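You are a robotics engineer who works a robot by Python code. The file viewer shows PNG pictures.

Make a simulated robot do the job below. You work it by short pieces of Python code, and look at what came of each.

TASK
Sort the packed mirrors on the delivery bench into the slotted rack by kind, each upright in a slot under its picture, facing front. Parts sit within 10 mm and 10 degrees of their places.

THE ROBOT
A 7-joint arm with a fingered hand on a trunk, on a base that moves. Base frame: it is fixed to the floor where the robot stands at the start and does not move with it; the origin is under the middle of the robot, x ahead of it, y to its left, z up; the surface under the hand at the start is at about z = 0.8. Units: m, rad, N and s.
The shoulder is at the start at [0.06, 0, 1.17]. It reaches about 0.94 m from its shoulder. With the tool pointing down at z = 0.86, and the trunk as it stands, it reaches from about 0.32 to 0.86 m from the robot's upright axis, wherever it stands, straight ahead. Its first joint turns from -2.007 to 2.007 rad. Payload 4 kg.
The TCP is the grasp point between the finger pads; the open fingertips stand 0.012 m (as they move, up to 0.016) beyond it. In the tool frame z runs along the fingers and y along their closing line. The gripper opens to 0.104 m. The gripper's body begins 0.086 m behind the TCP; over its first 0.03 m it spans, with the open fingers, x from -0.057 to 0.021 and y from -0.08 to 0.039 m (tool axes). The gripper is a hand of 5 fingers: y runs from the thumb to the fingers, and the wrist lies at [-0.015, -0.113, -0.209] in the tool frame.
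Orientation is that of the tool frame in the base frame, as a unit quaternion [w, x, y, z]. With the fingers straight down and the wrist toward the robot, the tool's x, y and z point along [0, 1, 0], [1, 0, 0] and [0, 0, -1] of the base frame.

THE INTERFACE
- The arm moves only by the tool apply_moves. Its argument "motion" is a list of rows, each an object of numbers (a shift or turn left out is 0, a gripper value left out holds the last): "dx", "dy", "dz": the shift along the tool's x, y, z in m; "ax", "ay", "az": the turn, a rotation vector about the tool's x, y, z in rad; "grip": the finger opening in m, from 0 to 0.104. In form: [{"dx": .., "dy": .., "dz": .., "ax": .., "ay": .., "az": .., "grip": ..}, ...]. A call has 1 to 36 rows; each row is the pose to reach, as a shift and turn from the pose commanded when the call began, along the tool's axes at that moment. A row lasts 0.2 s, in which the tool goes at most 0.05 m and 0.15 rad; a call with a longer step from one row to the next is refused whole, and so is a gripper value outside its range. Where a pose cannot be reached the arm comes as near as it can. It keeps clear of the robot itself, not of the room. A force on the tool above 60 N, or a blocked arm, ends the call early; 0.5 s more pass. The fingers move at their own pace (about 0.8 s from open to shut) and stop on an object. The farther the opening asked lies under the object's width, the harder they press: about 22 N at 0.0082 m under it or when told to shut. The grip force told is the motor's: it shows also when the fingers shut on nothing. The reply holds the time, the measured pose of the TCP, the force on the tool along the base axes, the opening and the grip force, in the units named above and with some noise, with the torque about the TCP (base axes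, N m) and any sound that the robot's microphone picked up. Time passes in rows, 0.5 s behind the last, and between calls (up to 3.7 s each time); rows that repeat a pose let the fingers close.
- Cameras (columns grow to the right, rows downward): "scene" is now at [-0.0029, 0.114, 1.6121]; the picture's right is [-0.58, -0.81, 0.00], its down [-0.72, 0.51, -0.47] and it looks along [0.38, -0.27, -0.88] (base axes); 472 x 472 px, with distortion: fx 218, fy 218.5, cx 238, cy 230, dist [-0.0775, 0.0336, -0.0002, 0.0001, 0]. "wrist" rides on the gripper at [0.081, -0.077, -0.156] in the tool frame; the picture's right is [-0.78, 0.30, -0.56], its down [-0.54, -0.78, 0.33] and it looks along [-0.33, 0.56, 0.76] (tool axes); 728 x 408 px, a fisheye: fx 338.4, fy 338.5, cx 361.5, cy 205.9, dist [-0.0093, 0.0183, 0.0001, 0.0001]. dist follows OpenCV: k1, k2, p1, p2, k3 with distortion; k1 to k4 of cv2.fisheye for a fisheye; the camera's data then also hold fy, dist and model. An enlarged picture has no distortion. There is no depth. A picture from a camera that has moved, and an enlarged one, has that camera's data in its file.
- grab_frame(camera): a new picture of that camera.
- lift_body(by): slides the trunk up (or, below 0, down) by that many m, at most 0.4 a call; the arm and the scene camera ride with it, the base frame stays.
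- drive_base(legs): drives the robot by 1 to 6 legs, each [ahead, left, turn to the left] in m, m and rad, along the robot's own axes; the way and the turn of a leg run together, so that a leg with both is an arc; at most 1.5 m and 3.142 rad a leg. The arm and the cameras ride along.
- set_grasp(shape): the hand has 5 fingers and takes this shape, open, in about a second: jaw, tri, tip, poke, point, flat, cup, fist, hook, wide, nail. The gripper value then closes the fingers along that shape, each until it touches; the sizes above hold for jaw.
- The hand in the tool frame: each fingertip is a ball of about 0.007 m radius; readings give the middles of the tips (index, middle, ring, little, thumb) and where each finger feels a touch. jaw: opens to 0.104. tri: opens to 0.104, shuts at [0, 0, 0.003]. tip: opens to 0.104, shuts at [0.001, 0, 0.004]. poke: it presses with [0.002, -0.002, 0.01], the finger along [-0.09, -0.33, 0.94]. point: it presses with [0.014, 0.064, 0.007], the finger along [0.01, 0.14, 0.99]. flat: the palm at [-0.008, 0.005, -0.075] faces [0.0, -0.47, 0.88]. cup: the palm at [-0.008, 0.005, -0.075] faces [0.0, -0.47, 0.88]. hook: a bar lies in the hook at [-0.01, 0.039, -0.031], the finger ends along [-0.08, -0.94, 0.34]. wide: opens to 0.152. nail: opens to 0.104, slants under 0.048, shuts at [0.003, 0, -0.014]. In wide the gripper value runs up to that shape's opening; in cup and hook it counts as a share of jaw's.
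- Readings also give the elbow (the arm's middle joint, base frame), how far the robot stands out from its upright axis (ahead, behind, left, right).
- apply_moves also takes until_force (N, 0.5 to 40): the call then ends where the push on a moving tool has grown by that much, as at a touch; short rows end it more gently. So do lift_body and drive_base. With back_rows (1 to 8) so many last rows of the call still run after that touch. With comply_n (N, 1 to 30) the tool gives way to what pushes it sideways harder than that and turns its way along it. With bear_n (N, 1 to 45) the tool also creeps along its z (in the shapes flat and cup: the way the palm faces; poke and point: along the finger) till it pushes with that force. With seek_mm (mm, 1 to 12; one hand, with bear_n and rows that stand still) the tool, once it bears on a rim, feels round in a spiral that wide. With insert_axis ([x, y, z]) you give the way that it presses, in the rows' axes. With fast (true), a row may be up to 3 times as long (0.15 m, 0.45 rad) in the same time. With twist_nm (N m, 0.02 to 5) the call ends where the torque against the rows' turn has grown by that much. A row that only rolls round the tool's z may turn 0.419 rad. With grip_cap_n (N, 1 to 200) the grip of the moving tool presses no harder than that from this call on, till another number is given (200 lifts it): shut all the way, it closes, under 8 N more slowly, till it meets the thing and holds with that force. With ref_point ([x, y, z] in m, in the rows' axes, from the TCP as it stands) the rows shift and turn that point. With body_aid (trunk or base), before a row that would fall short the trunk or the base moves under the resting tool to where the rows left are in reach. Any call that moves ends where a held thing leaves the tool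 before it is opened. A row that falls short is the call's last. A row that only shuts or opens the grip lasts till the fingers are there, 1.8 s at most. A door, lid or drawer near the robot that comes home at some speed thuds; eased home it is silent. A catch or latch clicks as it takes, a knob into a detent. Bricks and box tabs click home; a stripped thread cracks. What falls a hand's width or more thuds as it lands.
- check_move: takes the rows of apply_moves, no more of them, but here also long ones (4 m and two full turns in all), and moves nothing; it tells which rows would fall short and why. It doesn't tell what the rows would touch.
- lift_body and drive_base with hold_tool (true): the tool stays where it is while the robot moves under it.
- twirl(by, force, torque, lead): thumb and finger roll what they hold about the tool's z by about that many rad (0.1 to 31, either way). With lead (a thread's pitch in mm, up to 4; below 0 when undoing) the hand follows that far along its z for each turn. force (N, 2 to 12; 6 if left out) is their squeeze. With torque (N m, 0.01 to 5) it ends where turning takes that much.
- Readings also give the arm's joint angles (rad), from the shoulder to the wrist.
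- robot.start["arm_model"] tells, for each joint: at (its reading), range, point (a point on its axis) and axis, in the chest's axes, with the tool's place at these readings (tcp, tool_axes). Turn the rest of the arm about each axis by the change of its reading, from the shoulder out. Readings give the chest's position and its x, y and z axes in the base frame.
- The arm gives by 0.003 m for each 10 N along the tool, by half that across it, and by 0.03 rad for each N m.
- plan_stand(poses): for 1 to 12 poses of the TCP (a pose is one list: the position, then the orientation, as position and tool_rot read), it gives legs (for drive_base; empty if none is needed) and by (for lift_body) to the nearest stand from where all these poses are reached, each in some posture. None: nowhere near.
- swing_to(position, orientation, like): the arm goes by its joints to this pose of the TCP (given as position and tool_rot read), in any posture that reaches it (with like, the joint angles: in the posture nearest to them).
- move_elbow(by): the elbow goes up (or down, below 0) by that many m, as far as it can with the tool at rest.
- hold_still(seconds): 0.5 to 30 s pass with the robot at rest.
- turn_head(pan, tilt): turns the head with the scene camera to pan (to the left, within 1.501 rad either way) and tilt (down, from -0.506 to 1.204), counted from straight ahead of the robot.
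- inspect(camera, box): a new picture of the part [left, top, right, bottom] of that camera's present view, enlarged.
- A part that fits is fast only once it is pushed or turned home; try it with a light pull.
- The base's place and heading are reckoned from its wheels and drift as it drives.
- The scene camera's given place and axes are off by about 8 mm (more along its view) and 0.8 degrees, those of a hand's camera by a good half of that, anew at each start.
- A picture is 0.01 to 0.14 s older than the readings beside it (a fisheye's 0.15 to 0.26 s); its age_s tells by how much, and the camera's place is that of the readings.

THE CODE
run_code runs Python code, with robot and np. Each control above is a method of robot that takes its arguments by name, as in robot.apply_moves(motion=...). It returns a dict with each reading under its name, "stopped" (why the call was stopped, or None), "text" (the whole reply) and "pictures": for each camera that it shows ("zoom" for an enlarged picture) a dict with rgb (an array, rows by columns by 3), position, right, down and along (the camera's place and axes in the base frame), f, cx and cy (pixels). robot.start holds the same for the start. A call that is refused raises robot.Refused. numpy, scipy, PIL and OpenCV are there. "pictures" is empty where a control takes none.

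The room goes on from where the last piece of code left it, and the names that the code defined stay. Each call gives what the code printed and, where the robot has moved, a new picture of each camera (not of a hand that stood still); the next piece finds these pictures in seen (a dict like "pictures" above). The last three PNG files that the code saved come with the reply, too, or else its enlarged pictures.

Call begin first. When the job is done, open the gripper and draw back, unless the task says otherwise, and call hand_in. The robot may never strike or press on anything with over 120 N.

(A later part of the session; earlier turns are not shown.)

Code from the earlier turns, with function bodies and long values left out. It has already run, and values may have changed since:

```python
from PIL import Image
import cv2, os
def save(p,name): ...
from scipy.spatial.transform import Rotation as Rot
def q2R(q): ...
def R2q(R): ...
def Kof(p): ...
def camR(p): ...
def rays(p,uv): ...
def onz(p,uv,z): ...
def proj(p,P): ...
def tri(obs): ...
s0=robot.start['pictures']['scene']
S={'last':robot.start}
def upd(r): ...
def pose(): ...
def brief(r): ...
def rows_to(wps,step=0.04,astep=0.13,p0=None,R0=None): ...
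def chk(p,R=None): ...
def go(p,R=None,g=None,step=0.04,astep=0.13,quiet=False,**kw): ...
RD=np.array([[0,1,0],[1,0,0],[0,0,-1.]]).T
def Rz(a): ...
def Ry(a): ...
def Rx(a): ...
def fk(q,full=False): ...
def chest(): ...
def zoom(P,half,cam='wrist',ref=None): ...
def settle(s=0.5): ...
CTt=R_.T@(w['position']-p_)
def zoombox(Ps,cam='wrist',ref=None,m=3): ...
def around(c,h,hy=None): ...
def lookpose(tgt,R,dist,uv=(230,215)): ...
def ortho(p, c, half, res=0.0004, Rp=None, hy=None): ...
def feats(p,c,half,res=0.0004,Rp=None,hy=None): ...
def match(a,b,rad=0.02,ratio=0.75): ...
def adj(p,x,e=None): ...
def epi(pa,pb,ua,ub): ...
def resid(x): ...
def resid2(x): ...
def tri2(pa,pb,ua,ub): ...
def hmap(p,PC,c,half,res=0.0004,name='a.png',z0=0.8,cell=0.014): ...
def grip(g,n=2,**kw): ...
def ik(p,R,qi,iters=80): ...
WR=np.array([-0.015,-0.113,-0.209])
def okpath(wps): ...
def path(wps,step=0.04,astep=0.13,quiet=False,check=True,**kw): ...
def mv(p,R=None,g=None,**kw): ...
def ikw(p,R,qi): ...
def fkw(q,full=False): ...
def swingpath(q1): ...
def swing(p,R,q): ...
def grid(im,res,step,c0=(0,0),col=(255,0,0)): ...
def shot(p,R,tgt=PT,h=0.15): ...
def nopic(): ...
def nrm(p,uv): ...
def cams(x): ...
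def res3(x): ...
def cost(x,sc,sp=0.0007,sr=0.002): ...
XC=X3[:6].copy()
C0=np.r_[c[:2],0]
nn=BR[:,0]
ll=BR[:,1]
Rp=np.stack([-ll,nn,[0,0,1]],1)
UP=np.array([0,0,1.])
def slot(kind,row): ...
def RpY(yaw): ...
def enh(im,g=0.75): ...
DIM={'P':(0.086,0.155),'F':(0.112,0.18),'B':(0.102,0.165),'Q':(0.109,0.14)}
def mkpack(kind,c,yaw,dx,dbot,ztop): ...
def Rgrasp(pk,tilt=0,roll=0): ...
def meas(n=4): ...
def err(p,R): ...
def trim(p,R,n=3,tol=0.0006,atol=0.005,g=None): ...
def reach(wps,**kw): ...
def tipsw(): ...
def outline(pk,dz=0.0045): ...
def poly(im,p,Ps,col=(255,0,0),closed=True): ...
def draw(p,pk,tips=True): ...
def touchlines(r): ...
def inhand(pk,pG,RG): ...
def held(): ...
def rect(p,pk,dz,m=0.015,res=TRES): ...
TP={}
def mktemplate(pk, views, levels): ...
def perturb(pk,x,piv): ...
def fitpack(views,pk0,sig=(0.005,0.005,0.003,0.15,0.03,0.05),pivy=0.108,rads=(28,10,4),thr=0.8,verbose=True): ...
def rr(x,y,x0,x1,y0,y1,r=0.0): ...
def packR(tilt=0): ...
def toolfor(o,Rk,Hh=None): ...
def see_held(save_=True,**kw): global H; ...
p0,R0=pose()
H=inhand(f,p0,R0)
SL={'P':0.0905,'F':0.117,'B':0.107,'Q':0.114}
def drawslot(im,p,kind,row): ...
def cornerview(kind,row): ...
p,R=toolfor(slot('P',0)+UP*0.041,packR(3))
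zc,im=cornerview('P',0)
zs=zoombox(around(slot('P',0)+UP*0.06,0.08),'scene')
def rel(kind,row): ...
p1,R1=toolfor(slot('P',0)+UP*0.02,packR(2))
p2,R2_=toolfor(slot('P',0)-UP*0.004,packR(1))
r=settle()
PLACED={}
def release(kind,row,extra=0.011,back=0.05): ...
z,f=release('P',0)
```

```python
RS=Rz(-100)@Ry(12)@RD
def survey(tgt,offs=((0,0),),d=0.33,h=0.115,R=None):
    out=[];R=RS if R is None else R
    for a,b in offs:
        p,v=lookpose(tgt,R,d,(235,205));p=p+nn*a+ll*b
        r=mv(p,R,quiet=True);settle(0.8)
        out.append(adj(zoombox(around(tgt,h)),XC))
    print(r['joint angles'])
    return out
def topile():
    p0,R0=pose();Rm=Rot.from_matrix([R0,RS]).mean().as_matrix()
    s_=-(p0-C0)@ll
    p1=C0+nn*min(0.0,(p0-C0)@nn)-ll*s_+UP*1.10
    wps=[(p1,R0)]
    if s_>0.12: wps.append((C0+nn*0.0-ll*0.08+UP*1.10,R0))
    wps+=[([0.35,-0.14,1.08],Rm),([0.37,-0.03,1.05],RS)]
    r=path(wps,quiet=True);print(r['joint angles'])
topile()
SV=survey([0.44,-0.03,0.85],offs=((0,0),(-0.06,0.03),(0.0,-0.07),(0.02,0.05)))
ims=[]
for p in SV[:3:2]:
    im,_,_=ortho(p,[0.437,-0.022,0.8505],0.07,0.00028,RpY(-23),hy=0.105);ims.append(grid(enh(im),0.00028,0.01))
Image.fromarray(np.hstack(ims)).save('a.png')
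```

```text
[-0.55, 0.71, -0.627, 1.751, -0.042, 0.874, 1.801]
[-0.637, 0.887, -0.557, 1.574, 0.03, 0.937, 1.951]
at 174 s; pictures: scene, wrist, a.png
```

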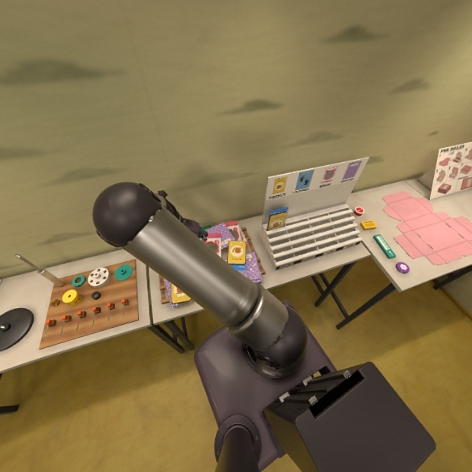

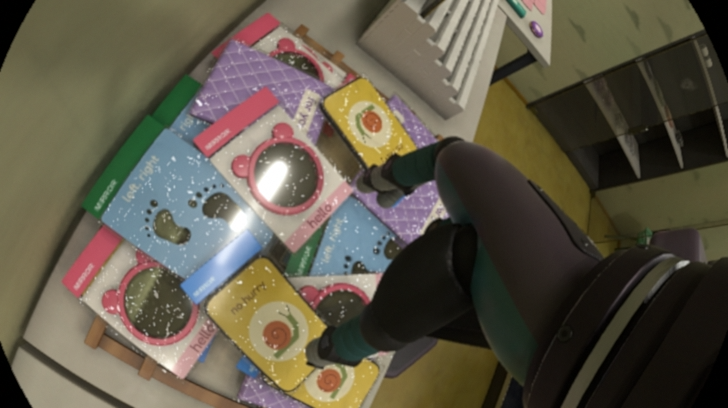

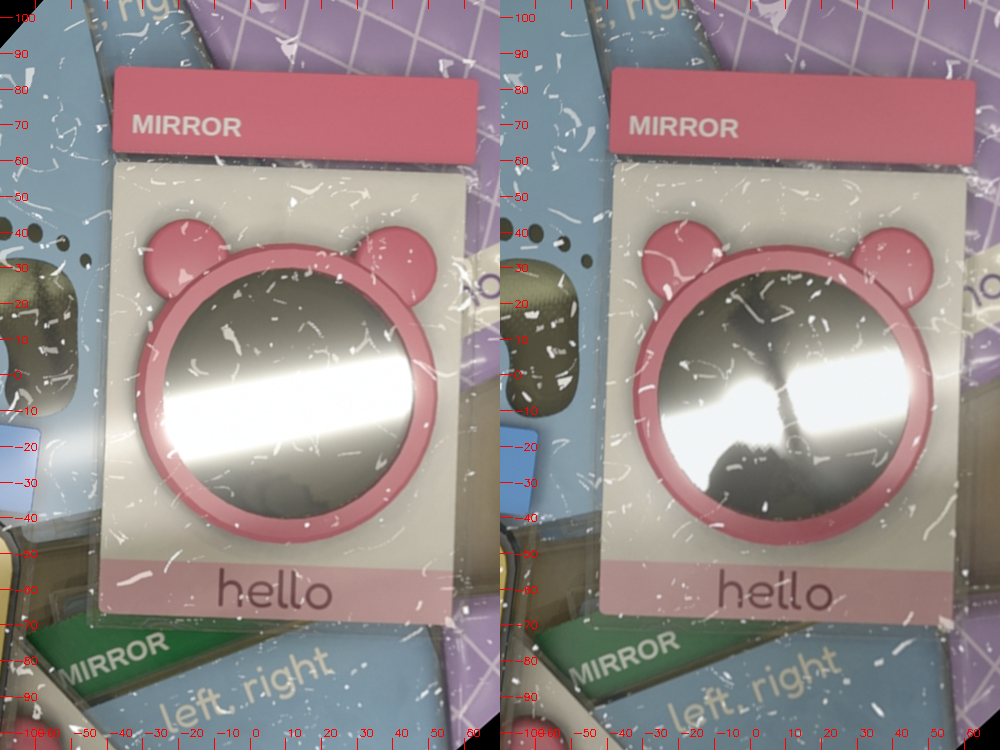

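```python
def mktemplate(pairs,levels):
    L=[]
    for dz,fn in levels:
        st=[]
        for p,pk in pairs:
            im,uv,ok,X=rect(p,pk,dz);a=im.astype(np.float32);a[~ok]=np.nan;st.append(a)
        st=np.sort(np.array(st),axis=0);T=np.nan_to_num(st[(len(pairs)-1)//3]).astype(np.float32)
        mask=fn(X[...,0],X[...,1]).astype(np.uint8)
        Tb=cv2.GaussianBlur(T,(0,0),1.0)
        gx=cv2.Sobel(Tb,cv2.CV_32F,1,0)/8;gy=cv2.Sobel(Tb,cv2.CV_32F,0,1)/8
        me=cv2.erode(mask,np.ones((3,3),np.uint8))
        kp=[];h=15
        for i in range(45,T.shape[0]-45,13):
            for j in range(45,T.shape[1]-45,13):
                mm=me[i-h:i+h+1,j-h:j+h+1]
                if mm.mean()<0.45: continue
                a=gx[i-h:i+h+1,j-h:j+h+1]*mm[...,None];b=gy[i-h:i+h+1,j-h:j+h+1]*mm[...,None]
                ST=np.array([[(a*a).sum(),(a*b).sum()],[(a*b).sum(),(b*b).sum()]])/mm.sum()
                ev,U=np.linalg.eigh(ST)
                if ev[1]<12: continue
                wv=np.array([1.0 if ev[0]/ev[1]>0.25 else (0.4 if ev[0]/ev[1]>0.1 else 0),1.0])
                kp.append((i,j,(U*wv).T,X[i,j]))
        L.append(dict(dz=dz,T=Tb,mask=mask,kp=kp))
    TP[pairs[0][1]['kind']]=L;print([len(l['kp']) for l in L])
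    return np.hstack([(l['T']*(0.4+0.6*l['mask'][...,None])).astype(np.uint8) for l in L])
FLAT=(0.005,0.005,0.0003,0.002,0.002,0.08)
def build(pk,views,levels):
    mktemplate([(views[0],pk)],levels)
    pairs=[(views[0],pk)]+[(v,fitpack([v],pk,sig=FLAT,rads=(10,4))) for v in views[1:]]
    return mktemplate(pairs,levels)
DIM['B']=(0.102,0.155)
o=np.array([0.437,-0.022,0.8505])+RpY(-23)@[0.00745,-0.0700,0]
pk=dict(kind='B',o=o,R=RpY(-24.9))
circ=lambda x,y,a,b,r:np.hypot(x-a,y-b)<r
LEV={'B':[(-0.0027,lambda x,y:rr(x,y,-0.0485,0.0485,0.002,0.0215)),(0.0005,lambda x,y:rr(x,y,-0.0495,0.0495,0.1325,0.153)|(rr(x,y,-0.0475,0.0475,0.0215,0.12)&~circ(x,y,0,0.065,0.0375)))]}
im=build(pk,SV,LEV['B']);Image.fromarray(enh(im)).save('a.png')
# wall: its shadow line and bench back edge
print(onz(s0,[(131,224)],0.8)@nn)
zw=adj(zoombox(around([0.59,0.08,0.81],0.07)),XC)
im,_,_=ortho(zw,C0+nn*0.27+ll*0.42+UP*0.8005,0.08,0.0003,Rp,hy=0.05);Image.fromarray(grid(enh(im,0.6),0.0003,0.01,(0,0.27+C0@nn))).save('b.png');print(C0@nn,C0@ll,zw['position']@nn)
```

```text
[100, 305]
fit inl 186/213 yrange 4.0 145.0 d mm [0.2 1.  0.3] deg [ 0.1 -0.1 -0. ] sd [0.1  0.09 0.04]
fit inl 223/257 yrange 4.0 145.0 d mm [-0.7 -0.2 -0.1] deg [0.  0.1 0. ] sd [0.1  0.11 0.03]
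fit inl 256/291 yrange 4.0 145.0 d mm [0.3 0.3 1.1] deg [-0.1 -0.2 -0. ] sd [0.09 0.08 0.04]
[72, 279]
[0.5934]
0.32324606788245486 -0.21719180149269157 0.46558028677901203
at 174 s; pictures: a.png, b.png
```

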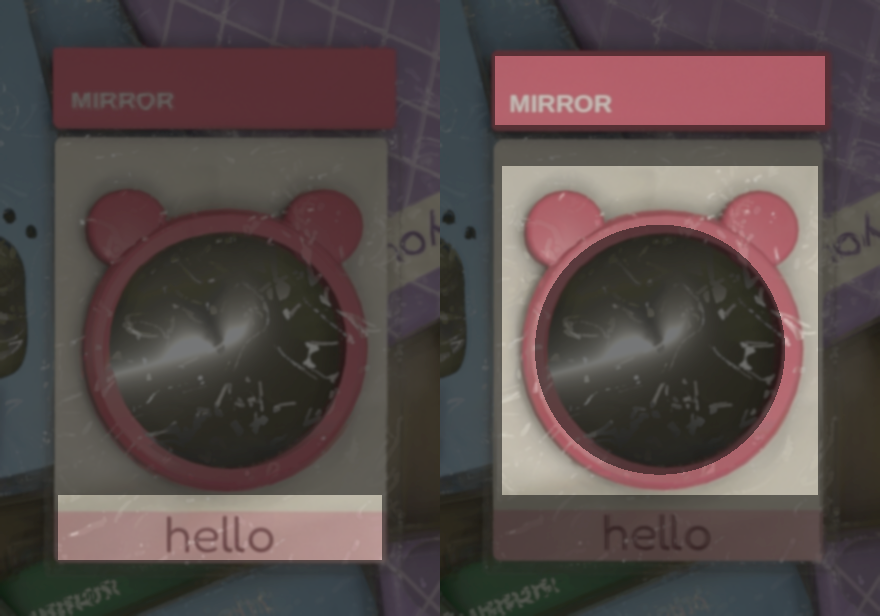

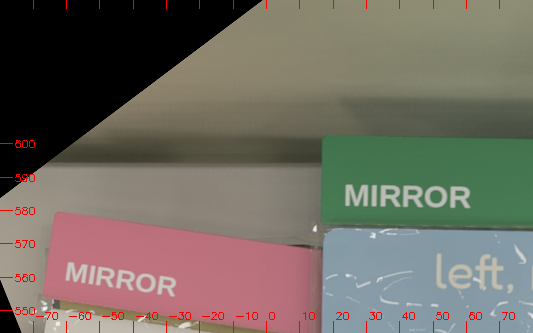

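```python
def hover(pk,gy=0.108,shape='wide',tilt=2.5,roll=-0.7,op=0.016,dx=0.0,zh=0.03):
    global PK,GP,GR
    PK=pk;w_=DIM[pk['kind']][0]
    GR=Rgrasp(pk,tilt,roll);GP=pk['o']+pk['R'][:,1]*gy+pk['R'][:,0]*dx
    print('cam n',round(float((GP+GR@CTt)@nn),3),'wrist',GP+GR@WR)
    if S['last']['shape']!=shape: upd(robot.set_grasp(shape=shape))
    ok,t=okpath([(GP+UP*0.09,GR),(GP+UP*0.005,GR)])
    if not ok: raise RuntimeError(t)
    r=path([(GP+UP*0.09,GR,min(w_+op,0.104 if shape!='wide' else 0.152)),(GP+UP*0.05,GR),(GP+UP*zh,GR)],quiet=True,check=False);settle();trim(GP+UP*zh,GR,n=2)
    print(r['joint angles'])
    z=adj(zoombox(np.vstack([outline(pk),tipsw()[[0,4]]]),m=15),XC)
    return z
z=hover(pk)
f=fitpack([z],pk,sig=FLAT,rads=(14,4))
Image.fromarray(draw(z,f)).save('a.png');print(S['last']['fingertips'])
```

```text
cam n 0.561 wrist [0.4945 0.0679 1.0573]
trim 1 [-1.  -0.3  1.2] [ 0.02 -0.12 -0.2 ]
[-0.428, 1.389, -0.618, 1.077, 0.068, 1.115, 2.161]
fit inl 71/97 yrange 4.0 145.0 d mm [ 0.2  0.5 -0.6] deg [ 0.2 -0.1  0. ] sd [0.08 0.09 0.05]
[[0.0058, 0.0654, -0.0007], [-0.0108, 0.0667, 0.0001], [-0.0274, 0.0664, -0.0042], [-0.0426, 0.0633, -0.024], [0.0006, -0.0665, -0.0026]]
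at 179 s; pictures: scene, wrist, a.png
```

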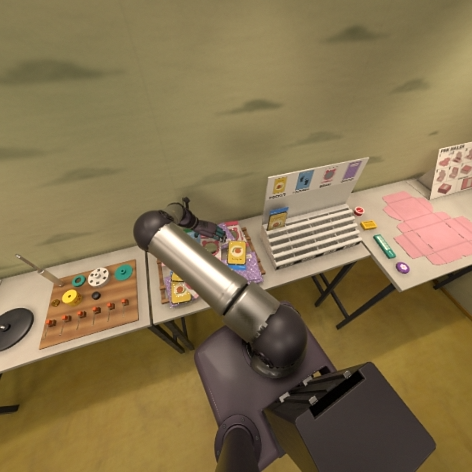

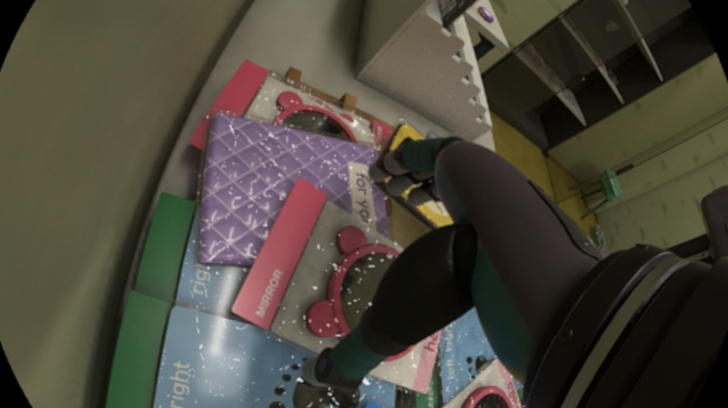

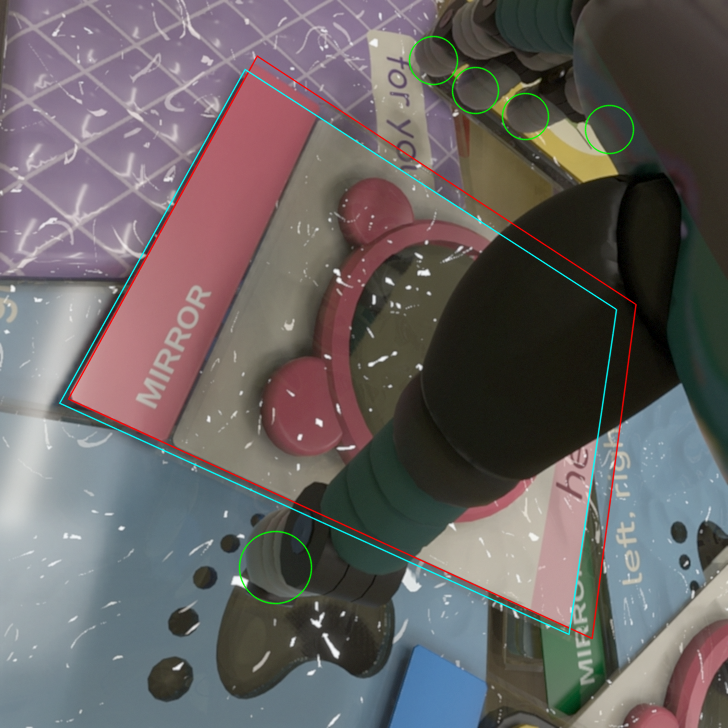

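```python
def grab(dz=0.0045,sq=0.007,lift=0.03):
    global H
    w_=DIM[PK['kind']][0]
    r=path([(GP+UP*0.012,GR)],step=0.006,check=False,quiet=True,until_force=3.0)
    if r['stopped']: raise RuntimeError('early touch')
    settle();trim(GP+UP*0.012,GR,n=2,tol=0.0008,atol=0.008)
    r=path([(GP+UP*dz,GR)],step=0.002,check=False,quiet=True,until_force=2.5);r=settle()
    print('down',((pose()[0]-GP)*1000).round(1),r['mean force'],touchlines(r))
    r=upd(robot.apply_moves(motion=[{'grip':w_+0.008},{'grip':w_+0.003},{'grip':w_-0.002},{'grip':w_-sq},{'grip':w_-sq},{'grip':w_-sq}]))
    print('shut',r['width'],r['grip_force'],r.get('mean force'),touchlines(r),'tips above pack mid',((tipsw()-PK['o'])[:,2]*1000).round(1))
    pG,RG=pose();H=inhand(PK,pG,RG)
    if lift:
        r=path([(pG+UP*0.012,RG)],step=0.004,check=False,quiet=True)
        if not r['stopped']: r=path([(pG+UP*lift,RG)],step=0.008,check=False,quiet=True)
        r=settle(0.8);print('lift',r['width'],r['grip_force'],r['mean force'],touchlines(r))
grab()
z,f=see_held(rads=(40,12,4))
```

```text
trim 1 [2.4 1.5 0.3] [-0.33 -0.04  0.26]
down [1.8 0.4 6.2] [0.01, 0.03, -0.49] []
shut 0.0984 5.3 [-0.14, 0.0, 2.86] ['touch: [[0.0048, 0.0539, 0.0071], [-0.0112, 0.0537, 0.0062], [-0.0266, 0.0535, 0.0042], -, [0.0002, -0.0484, 0.0035]]'] tips above pack mid [ 6.6  4.4  8.4 22.9  4.2]
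t 187.9 pos [ 0.4688 -0.0469  0.8665] q [ 0.011  0.977 -0.214  0.018] F [-0.3, 0.1, -0.3] w 0.0958 gf 7.6 stop stopped in row 3: the held thing left the tool; the commanded pose is now the measured one
lift 0.0968 0.0 [-0.12, 0.09, 0.38] []
fit inl 100/129 yrange 4.0 145.0 d mm [ 4.7  2.  -8.1] deg [ 0.3 -0.7 -1.3] sd [0.12 0.18 0.05]
at 189 s; pictures: scene, wrist, a.png
```

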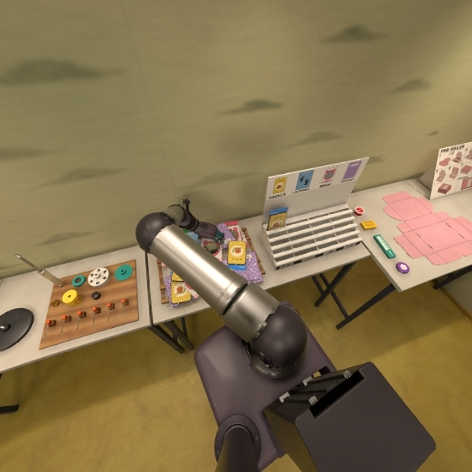

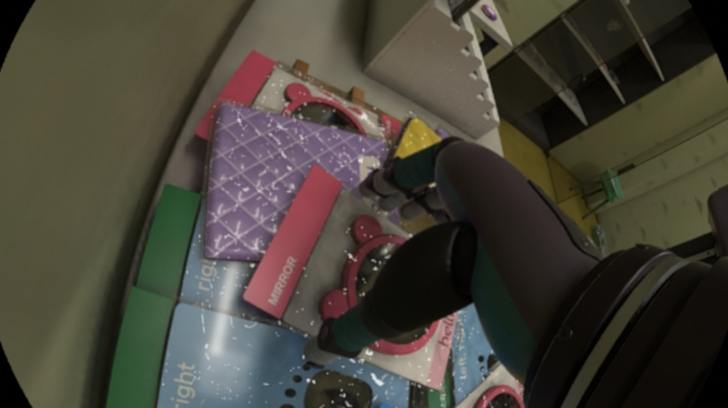

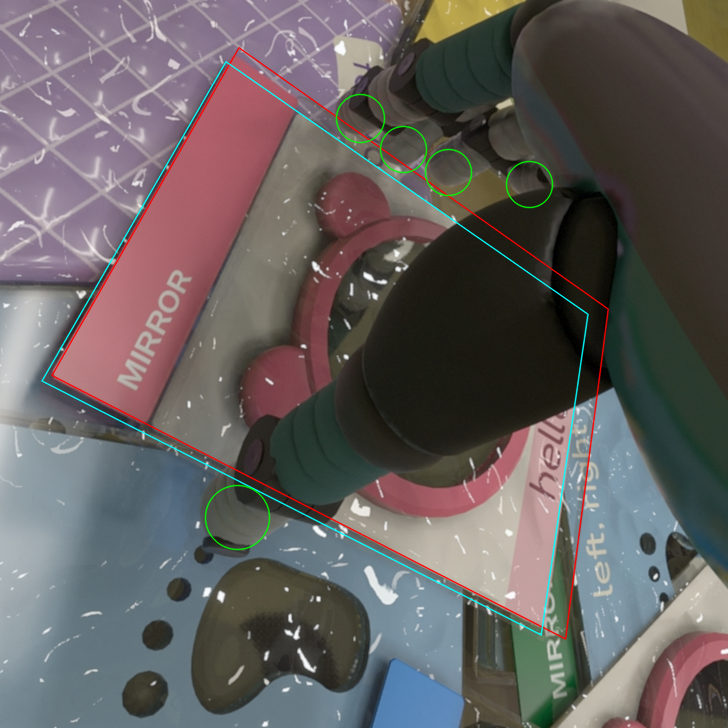

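```python
def flatten(f,ztop):
    ey=f['R'][:,1];yaw=np.degrees(np.arctan2(ey[1],ey[0]));m=f['o']+ey*0.09;R=RpY(yaw)
    o=m-R[:,1]*0.09;o[2]=ztop-0.0045;return dict(kind=f['kind'],o=o,R=R,yaw=yaw)
print(f['o'])
pk=flatten(f,0.855)
grip(0.116);p0,R0=pose();mv(p0+UP*0.012,R0,quiet=True);settle()
def refit(pk,**kw):
    z=adj(zoombox(np.vstack([outline(pk),tipsw()[[0,4]]]),m=15),XC)
    f=fitpack([z],pk,sig=FLAT,**kw);return z,flatten(f,pk['o'][2]+0.0045)
z,pk=refit(pk,rads=(14,4))
def aim(pk,gy=0.108,tilt=2.5,roll=-0.7,dx=0.0):
    global PK,GP,GR
    PK=pk;GR=Rgrasp(pk,tilt,roll);GP=pk['o']+pk['R'][:,1]*gy+pk['R'][:,0]*dx
def tiprel(): return (((tipsw()-PK['o'])@PK['R'])*1000).round(1)[[0,1,2,4]].tolist()
def down(op=0.012,F=3.0,zmin=-0.003):
    w_=DIM[PK['kind']][0]
    r=path([(GP+UP*0.017,GR,w_+op)],step=0.006,check=False,quiet=True,until_force=3.0)
    if r['stopped']: raise RuntimeError('early touch')
    r=path([(GP+UP*0.014,GR)],step=0.006,check=False,quiet=True);settle();trim(GP+UP*0.013,GR,n=2,tol=0.0008,atol=0.008)
    r=path([(GP+UP*zmin,GR)],step=0.0015,check=False,quiet=True,until_force=F);r=settle()
    print('down',((pose()[0]-GP)*1000).round(1),r['mean force'],touchlines(r),tiprel())
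aim(pk);down()
```

```text
[ 0.3692 -0.0045  0.8498]
fit inl 57/103 yrange 16.0 145.0 d mm [ 0.2 -0.1 -0.5] deg [0.  0.  0.6] sd [0.09 0.1  0.08]
trim 1 [-0.6  1.  -0.7] [ 0.2  -0.27  0.07]
t 198.2 pos [ 0.4665 -0.0513  0.8542] q [ 0.015  0.975 -0.222  0.016] F [-0.8, 0.1, 0.7] w 0.1113 gf 0.1 stop stopped in row 11: the force on the tool changed by as much as was asked; the commanded pose now lies on the row's line, as far along as the tool got
down [-0.4 -0.6  2.7] [0.17, 0.3, 1.54] ['touch: [-, [-0.0147, 0.0665, 0.0089], -, -, -]'] [[60.4, 113.0, 1.5], [64.5, 97.1, 2.4], [65.2, 79.3, 5.9], [-63.7, 108.3, 2.7]]
at 199 s; pictures: scene, wrist, 323_zoom.png
```

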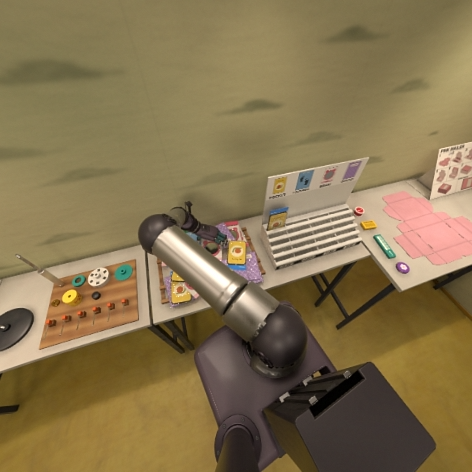

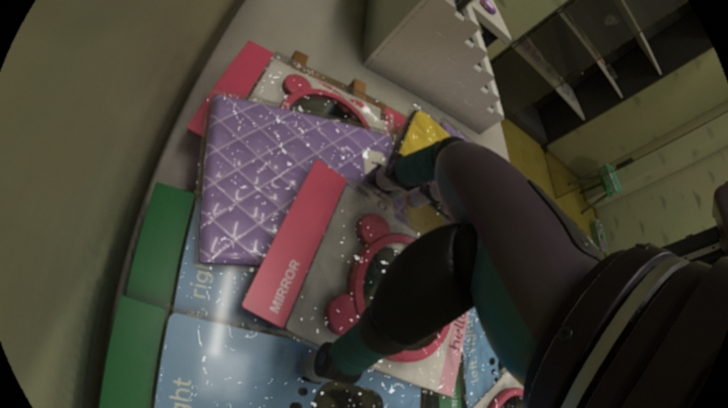

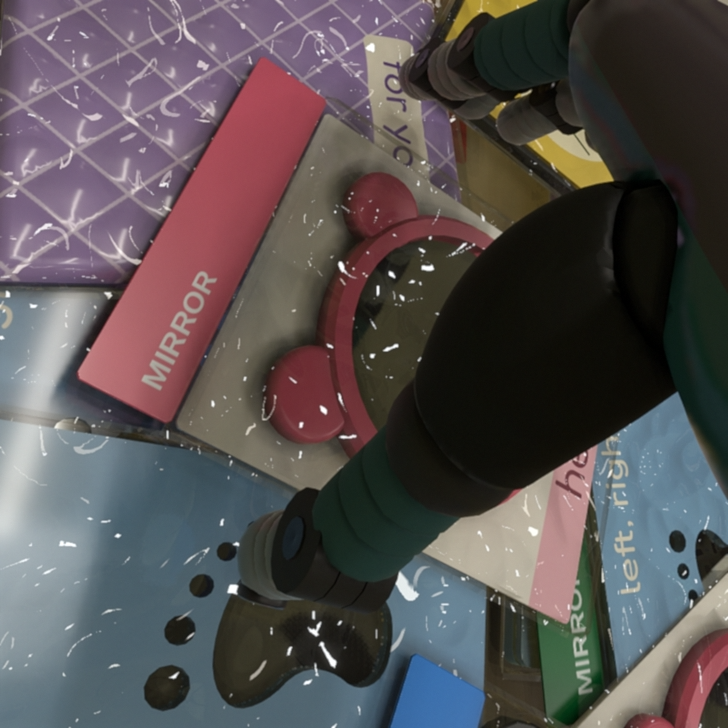

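```python
def shut(sq=0.007,**kw):
    w_=DIM[PK['kind']][0]
    r=upd(robot.apply_moves(motion=[{'grip':w_+0.006},{'grip':w_+0.002},{'grip':w_-0.002},{'grip':w_-sq},{'grip':w_-sq},{'grip':w_-sq}],**kw))
    print('shut',r['width'],r['grip_force'],r.get('mean force'),touchlines(r),tiprel())
shut();print((pose()[0]-GP)*1000)
z=adj(zoombox(np.vstack([outline(pk),tipsw()[[0,4]]]),m=15),XC);f=fitpack([z],pk,sig=(0.005,0.005,0.002,0.03,0.03,0.05));Image.fromarray(draw(z,f)).save('a.png')
```

```text
shut 0.0932 8.1 [-0.07, -0.11, 5.31] ['touch: [[0.0061, 0.0503, 0.0017], [-0.0147, 0.0606, 0.0106], [-0.0268, 0.0494, 0.0005], -, [0.0006, -0.0518, 0.0016]]'] [[54.4, 113.0, 4.6], [57.6, 96.0, 2.8], [54.9, 80.0, 5.5], [-58.6, 108.6, 3.4]]
[-0.6303  0.6246  5.7   ]
fit inl 85/113 yrange 4.0 145.0 d mm [ 0.4 -0.2  0.8] deg [ 0.1 -2.3 -0.3] sd [0.12 0.17 0.05]
at 201 s; pictures: scene, wrist, a.png
```

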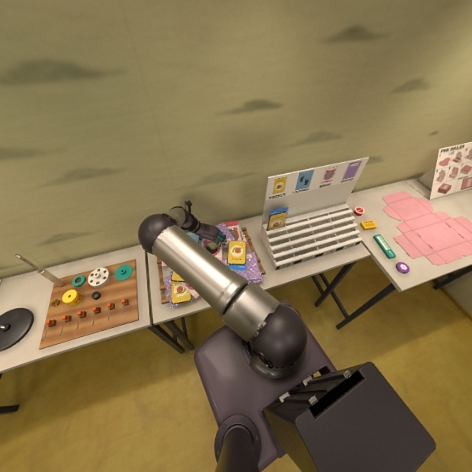

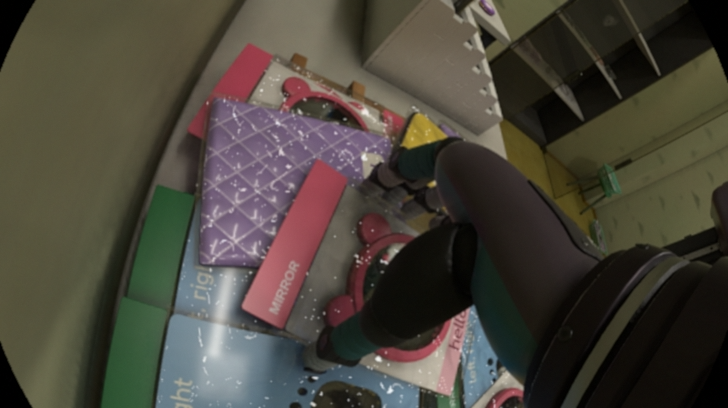

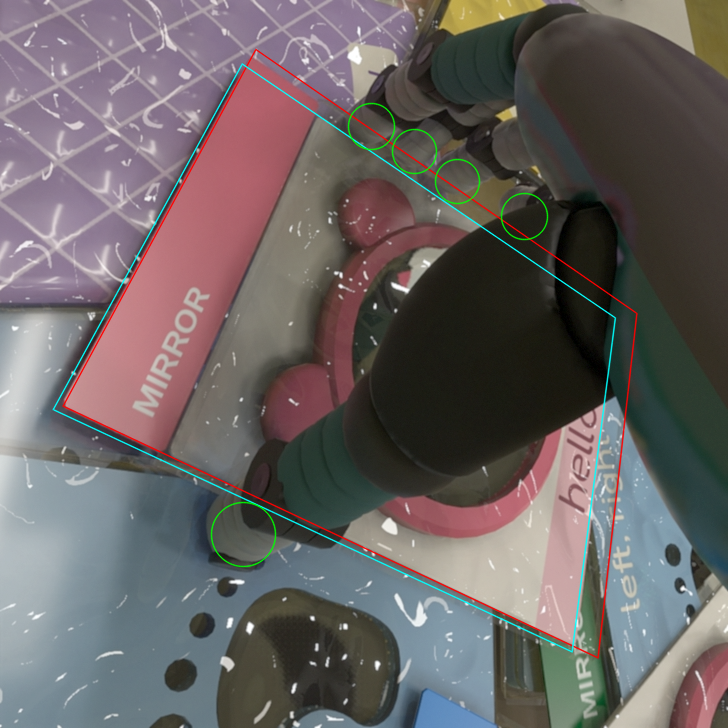

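```python
def lift(h=0.03):
    global H
    pG,RG=pose();H=inhand(PK,pG,RG)
    r=path([(pG+UP*0.009,RG)],step=0.003,check=False,quiet=True)
    print('lift1',r['width'],r['grip_force'],touchlines(r),r['fingertips'])
    if not r['stopped']:
        p1,R1=pose();r=path([(p1+UP*(h-0.009),R1)],step=0.006,check=False,quiet=True)
    st=r['stopped'];r=settle(0.8);print('lift',r['width'],r['grip_force'],r['mean force'],touchlines(r),r['fingertips']);return not st and r['grip_force']>2
print(S['last']['fingertips'])
lift()
z,f=see_held(rads=(40,12,4));print(H)
```

```text
[[0.0058, 0.0547, 0.0023], [-0.0112, 0.0578, 0.0035], [-0.0271, 0.0552, 0.0001], [-0.044, 0.0479, -0.0136], [0.0013, -0.0583, 0.0013]]
lift1 0.096 3.2 ['touch: [[0.006, 0.0477, 0.0014], -, [-0.0269, 0.0473, -0.0002], -, [-0.0002, -0.0539, 0.0022]]'] [[0.0062, 0.0541, 0.0046], [-0.0112, 0.0552, 0.0031], [-0.0268, 0.0544, -0.0003], [-0.044, 0.0479, -0.0136], [0.0, -0.0601, 0.0017]]
lift 0.0963 0.1 [0.07, -0.19, -0.09] [] [[0.0058, 0.0531, 0.0037], [-0.0112, 0.0553, 0.0036], [-0.0271, 0.0552, 0.0011], [-0.0423, 0.0527, -0.0163], [0.0003, -0.0562, 0.003]]
fit inl 2/4 yrange 20.0 117.0 d mm [-3.   3.3  1.4] deg [-6.4 -0.1 -2.8] sd [1.54 1.69 0.31]
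{'kind': 'B', 'o': array([-0.1027, -0.0077, -0.0119]), 'R': array([[-0.0479,  0.9876,  0.1498],
       [ 0.9988,  0.0456,  0.0184],
       [ 0.0113,  0.1505, -0.9885]])}
at 205 s; pictures: scene, wrist, a.png
```

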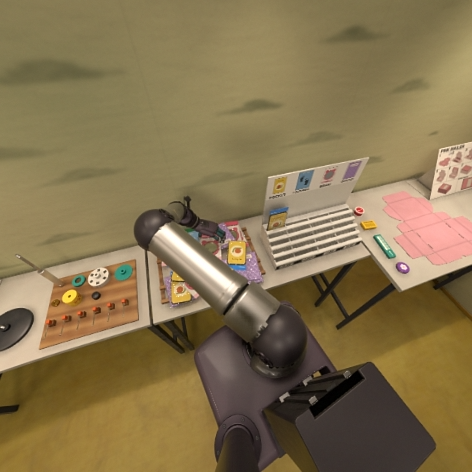

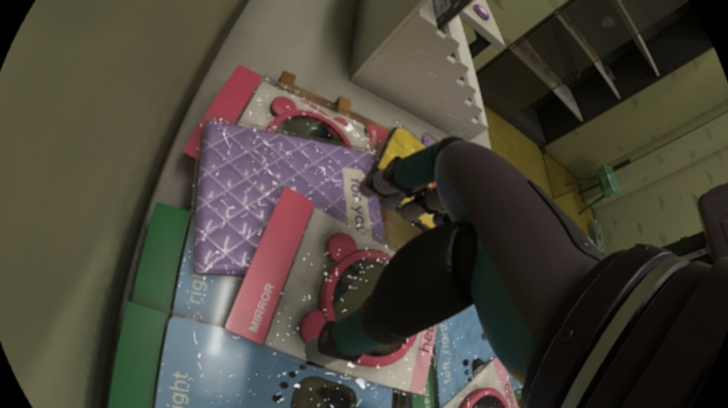

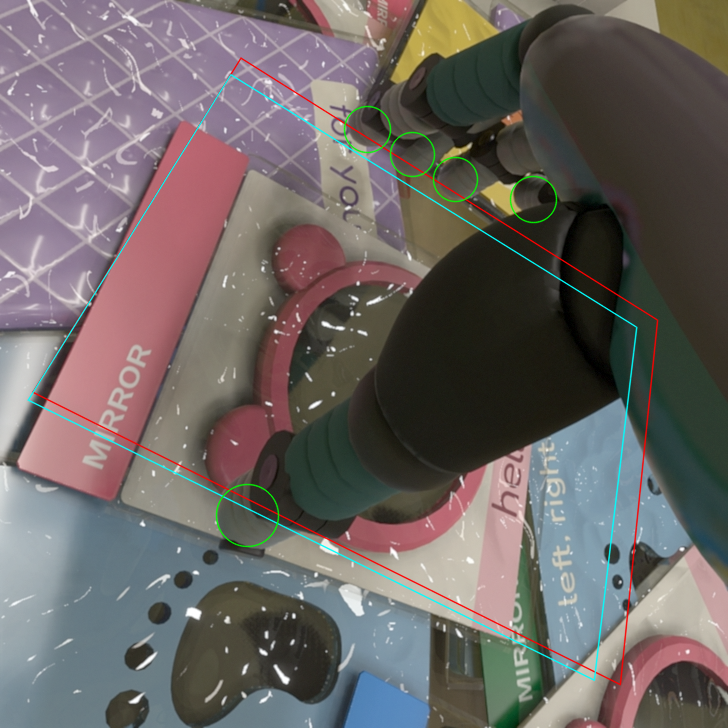

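```python
grip(0.116);settle()
z,pk=refit(pk,rads=(28,10,4))
aim(pk,tilt=0.5,roll=-1.0);down(op=0.010)
def shut(sq=0.016,**kw):
    w_=DIM[PK['kind']][0]
    r=upd(robot.apply_moves(motion=[{'grip':w_+0.003},{'grip':w_-0.002},{'grip':w_-0.008},{'grip':w_-sq},{'grip':w_-sq},{'grip':w_-sq}],**kw))
    print('shut',r['width'],r['grip_force'],r.get('mean force'),touchlines(r),r['fingertips'],tiprel())
shut()
z=adj(zoombox(np.vstack([outline(pk),tipsw()[[0,4]]]),m=15),XC);f=fitpack([z],pk,sig=(0.005,0.005,0.002,0.03,0.03,0.05));Image.fromarray(draw(z,f)).save('a.png')
```

```text
fit inl 67/93 yrange 4.0 145.0 d mm [-8.7  2.3  0.2] deg [ 0.  -0.1  3.3] sd [0.08 0.1  0.05]
trim 1 [ 2.2 -0.6 -0.6] [ 0.1   0.14 -0.04]
t 213.5 pos [ 0.4723 -0.0459  0.8527] q [ 0.01   0.981 -0.192 -0.001] F [0.2, -0.3, 1.8] w 0.1104 gf 0.0 stop stopped in row 12: the force on the tool changed by as much as was asked; the commanded pose now lies on the row's line, as far along as the tool got
down [ 0.4 -0.3  2.3] [0.01, -0.41, 0.73] ['touch: [-, [-0.0099, 0.0661, 0.0099], -, -, [-0.0007, -0.0636, 0.0064]]'] [[61.0, 114.7, 1.5], [63.3, 97.4, 1.7], [63.3, 82.1, 5.7], [-62.5, 108.9, 1.7]]
shut 0.0974 22.4 [-0.26, 0.1, 4.78] ['touch: [[0.0057, 0.0506, 0.0033], [-0.01, 0.0548, 0.0069], [-0.0262, 0.0518, 0.0029], -, [-0.0006, -0.0513, -0.0006]]'] [[0.0059, 0.0556, 0.0044], [-0.0107, 0.0574, 0.0043], [-0.0272, 0.0557, 0.0], [-0.0427, 0.0523, -0.0166], [-0.001, -0.0557, 0.0032]] [[55.3, 114.1, 1.7], [57.2, 97.5, 1.9], [55.4, 81.0, 6.1], [-55.9, 107.0, 0.5]]
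fit inl 70/95 yrange 4.0 145.0 d mm [ 0.9 -0.1 -0.1] deg [-0.2 -0.1  0.9] sd [0.13 0.19 0.06]
at 215 s; pictures: scene, wrist, a.png
```

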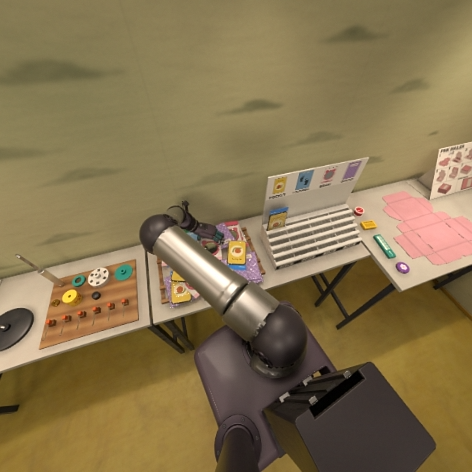

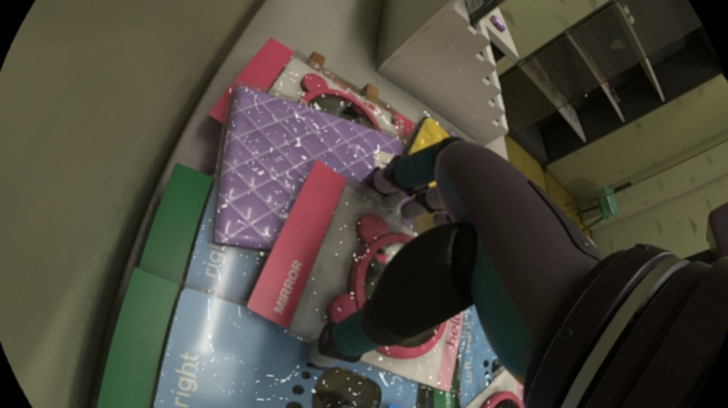

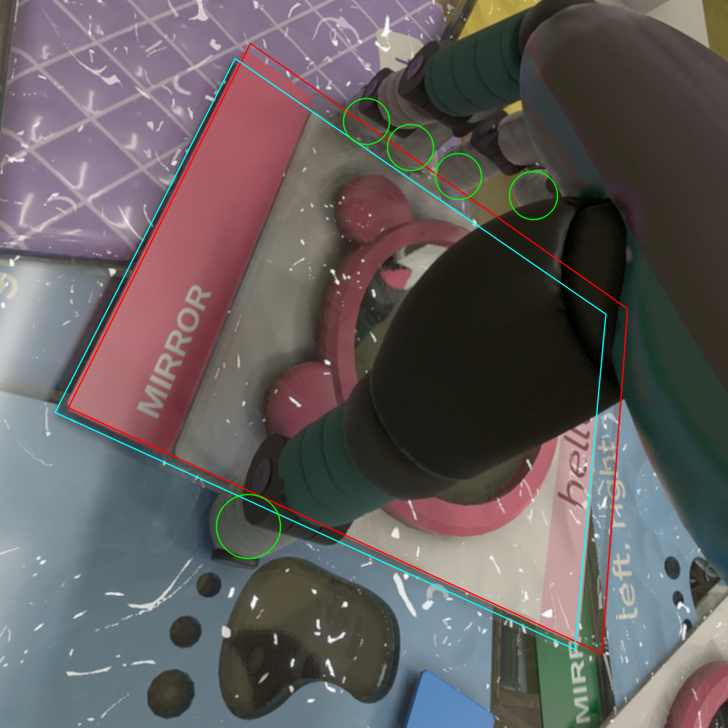

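```python
PK=f
ok=lift(0.025)
z,f=see_held(rads=(40,12,4));print(H)
```

```text
lift1 0.0972 21.8 ['touch: [[0.0062, 0.0509, 0.0031], [-0.0103, 0.051, 0.0041], [-0.0273, 0.0509, 0.0037], -, [0.0002, -0.0502, 0.0011]]'] [[0.0059, 0.0556, 0.0044], [-0.0111, 0.0561, 0.004], [-0.0269, 0.0554, -0.0003], [-0.0427, 0.0523, -0.0166], [-0.0001, -0.0553, 0.0028]]
lift 0.0972 21.9 [-0.12, -0.01, -0.56] ['touch: [[0.0058, 0.0519, 0.0023], [-0.0114, 0.0509, 0.0052], [-0.027, 0.0514, 0.0071], -, [0.0002, -0.0504, 0.0012]]'] [[0.0059, 0.0556, 0.0044], [-0.011, 0.0567, 0.0042], [-0.0276, 0.0509, 0.0007], [-0.0427, 0.0523, -0.0166], [-0.0001, -0.0553, 0.0028]]
fit inl 88/107 yrange 4.0 145.0 d mm [ 1.  -0.1 -1.9] deg [ 7.5 -0.2 -0.3] sd [0.1  0.15 0.05]
{'kind': 'B', 'o': array([-0.1074,  0.0026,  0.0206]), 'R': array([[ 0.0078,  0.9919, -0.1268],
       [ 0.9998, -0.0057,  0.017 ],
       [ 0.0162, -0.127 , -0.9918]])}
at 219 s; pictures: scene, wrist, a.png
```

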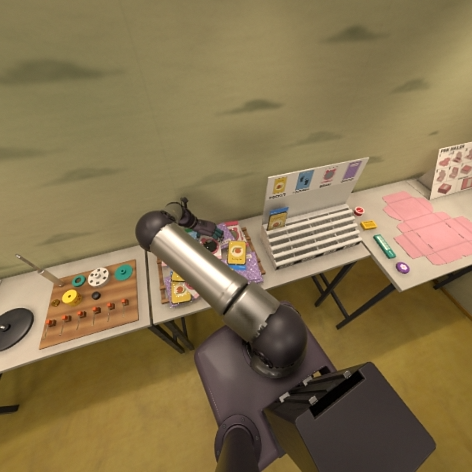

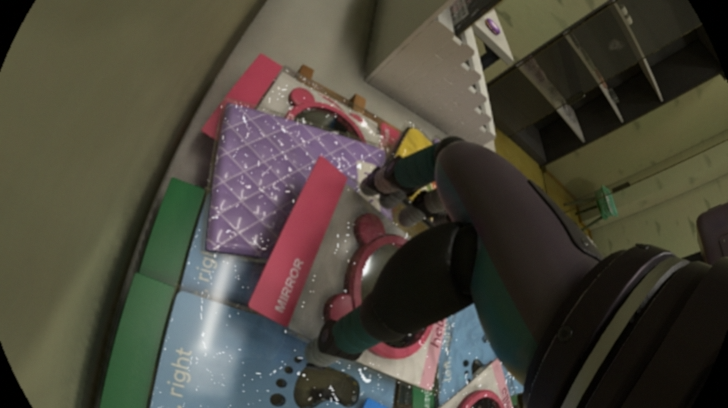

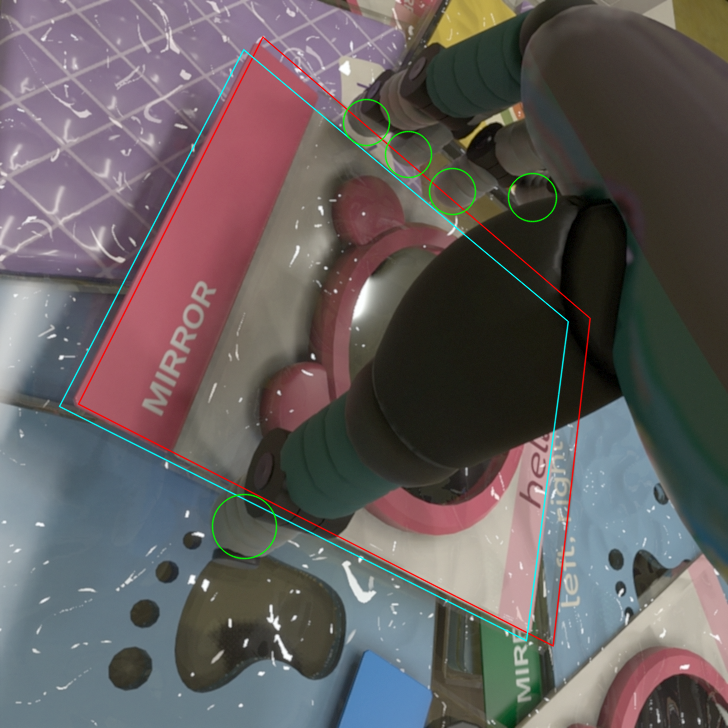

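```python
r=settle(6);print(r['mean force'],r['grip_force'],touchlines(r),r['fingertips'])
z,f=see_held(save_=False,rads=(14,4));print(H);print(outline(f,-0.0045));nopic()
```

```text
[0.04, -0.02, -0.51] 0.0 [] [[0.006, 0.0363, 0.0059], [-0.011, 0.0392, 0.0035], [-0.0271, 0.0397, 0.0013], [-0.0422, 0.0405, -0.0121], [0.0003, -0.037, 0.0041]]
fit inl 3/5 yrange 55.0 106.0 d mm [-1.2 -4.1 -2. ] deg [6.3 0.1 0.7] sd [3.38 1.58 1.93]
{'kind': 'B', 'o': array([-0.1091,  0.0026,  0.0348]), 'R': array([[ 0.0206,  0.9719, -0.2344],
       [ 0.9997, -0.0165,  0.0197],
       [ 0.0153, -0.2347, -0.9719]])}
[[ 0.3886  0.0417  0.8386]
 [ 0.3521 -0.0535  0.839 ]
 [ 0.4929 -0.1073  0.8756]
 [ 0.5293 -0.012   0.8752]]
at 226 s; pictures: scene, wrist, n.png
```

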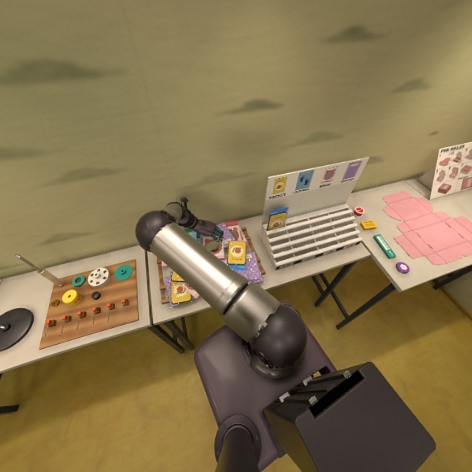

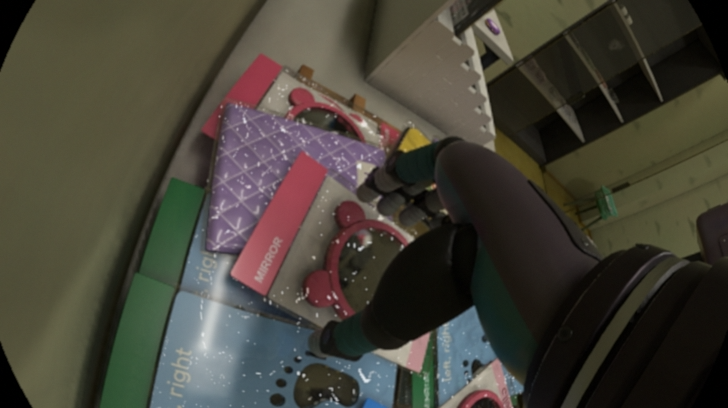

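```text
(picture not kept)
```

```python
grip(0.116);p0,R0=pose();mv(p0+UP*0.08,R0,quiet=True)
SV=survey([0.42,-0.03,0.85],offs=((0,0),(-0.05,-0.04)),d=0.36,h=0.17)
def topview(p,z=0.846,c=None,half=0.2,hy=0.17,res=0.0004):
    c=np.array([0.41,-0.02,z]) if c is None else np.r_[c[:2],z]
    im,_,_=ortho(p,c,half,res,Rp,hy=hy);return grid(enh(im),res,0.02,(-c@ll,c@nn))
def SN(s,n,z=0): return -ll*s+nn*n+UP*z
Image.fromarray(topview(SV[0])).save('a.png')
```

```text
[-0.7, 0.641, -0.691, 1.99, -0.045, 0.749, 1.873]
at 232 s; pictures: scene, wrist, a.png
```

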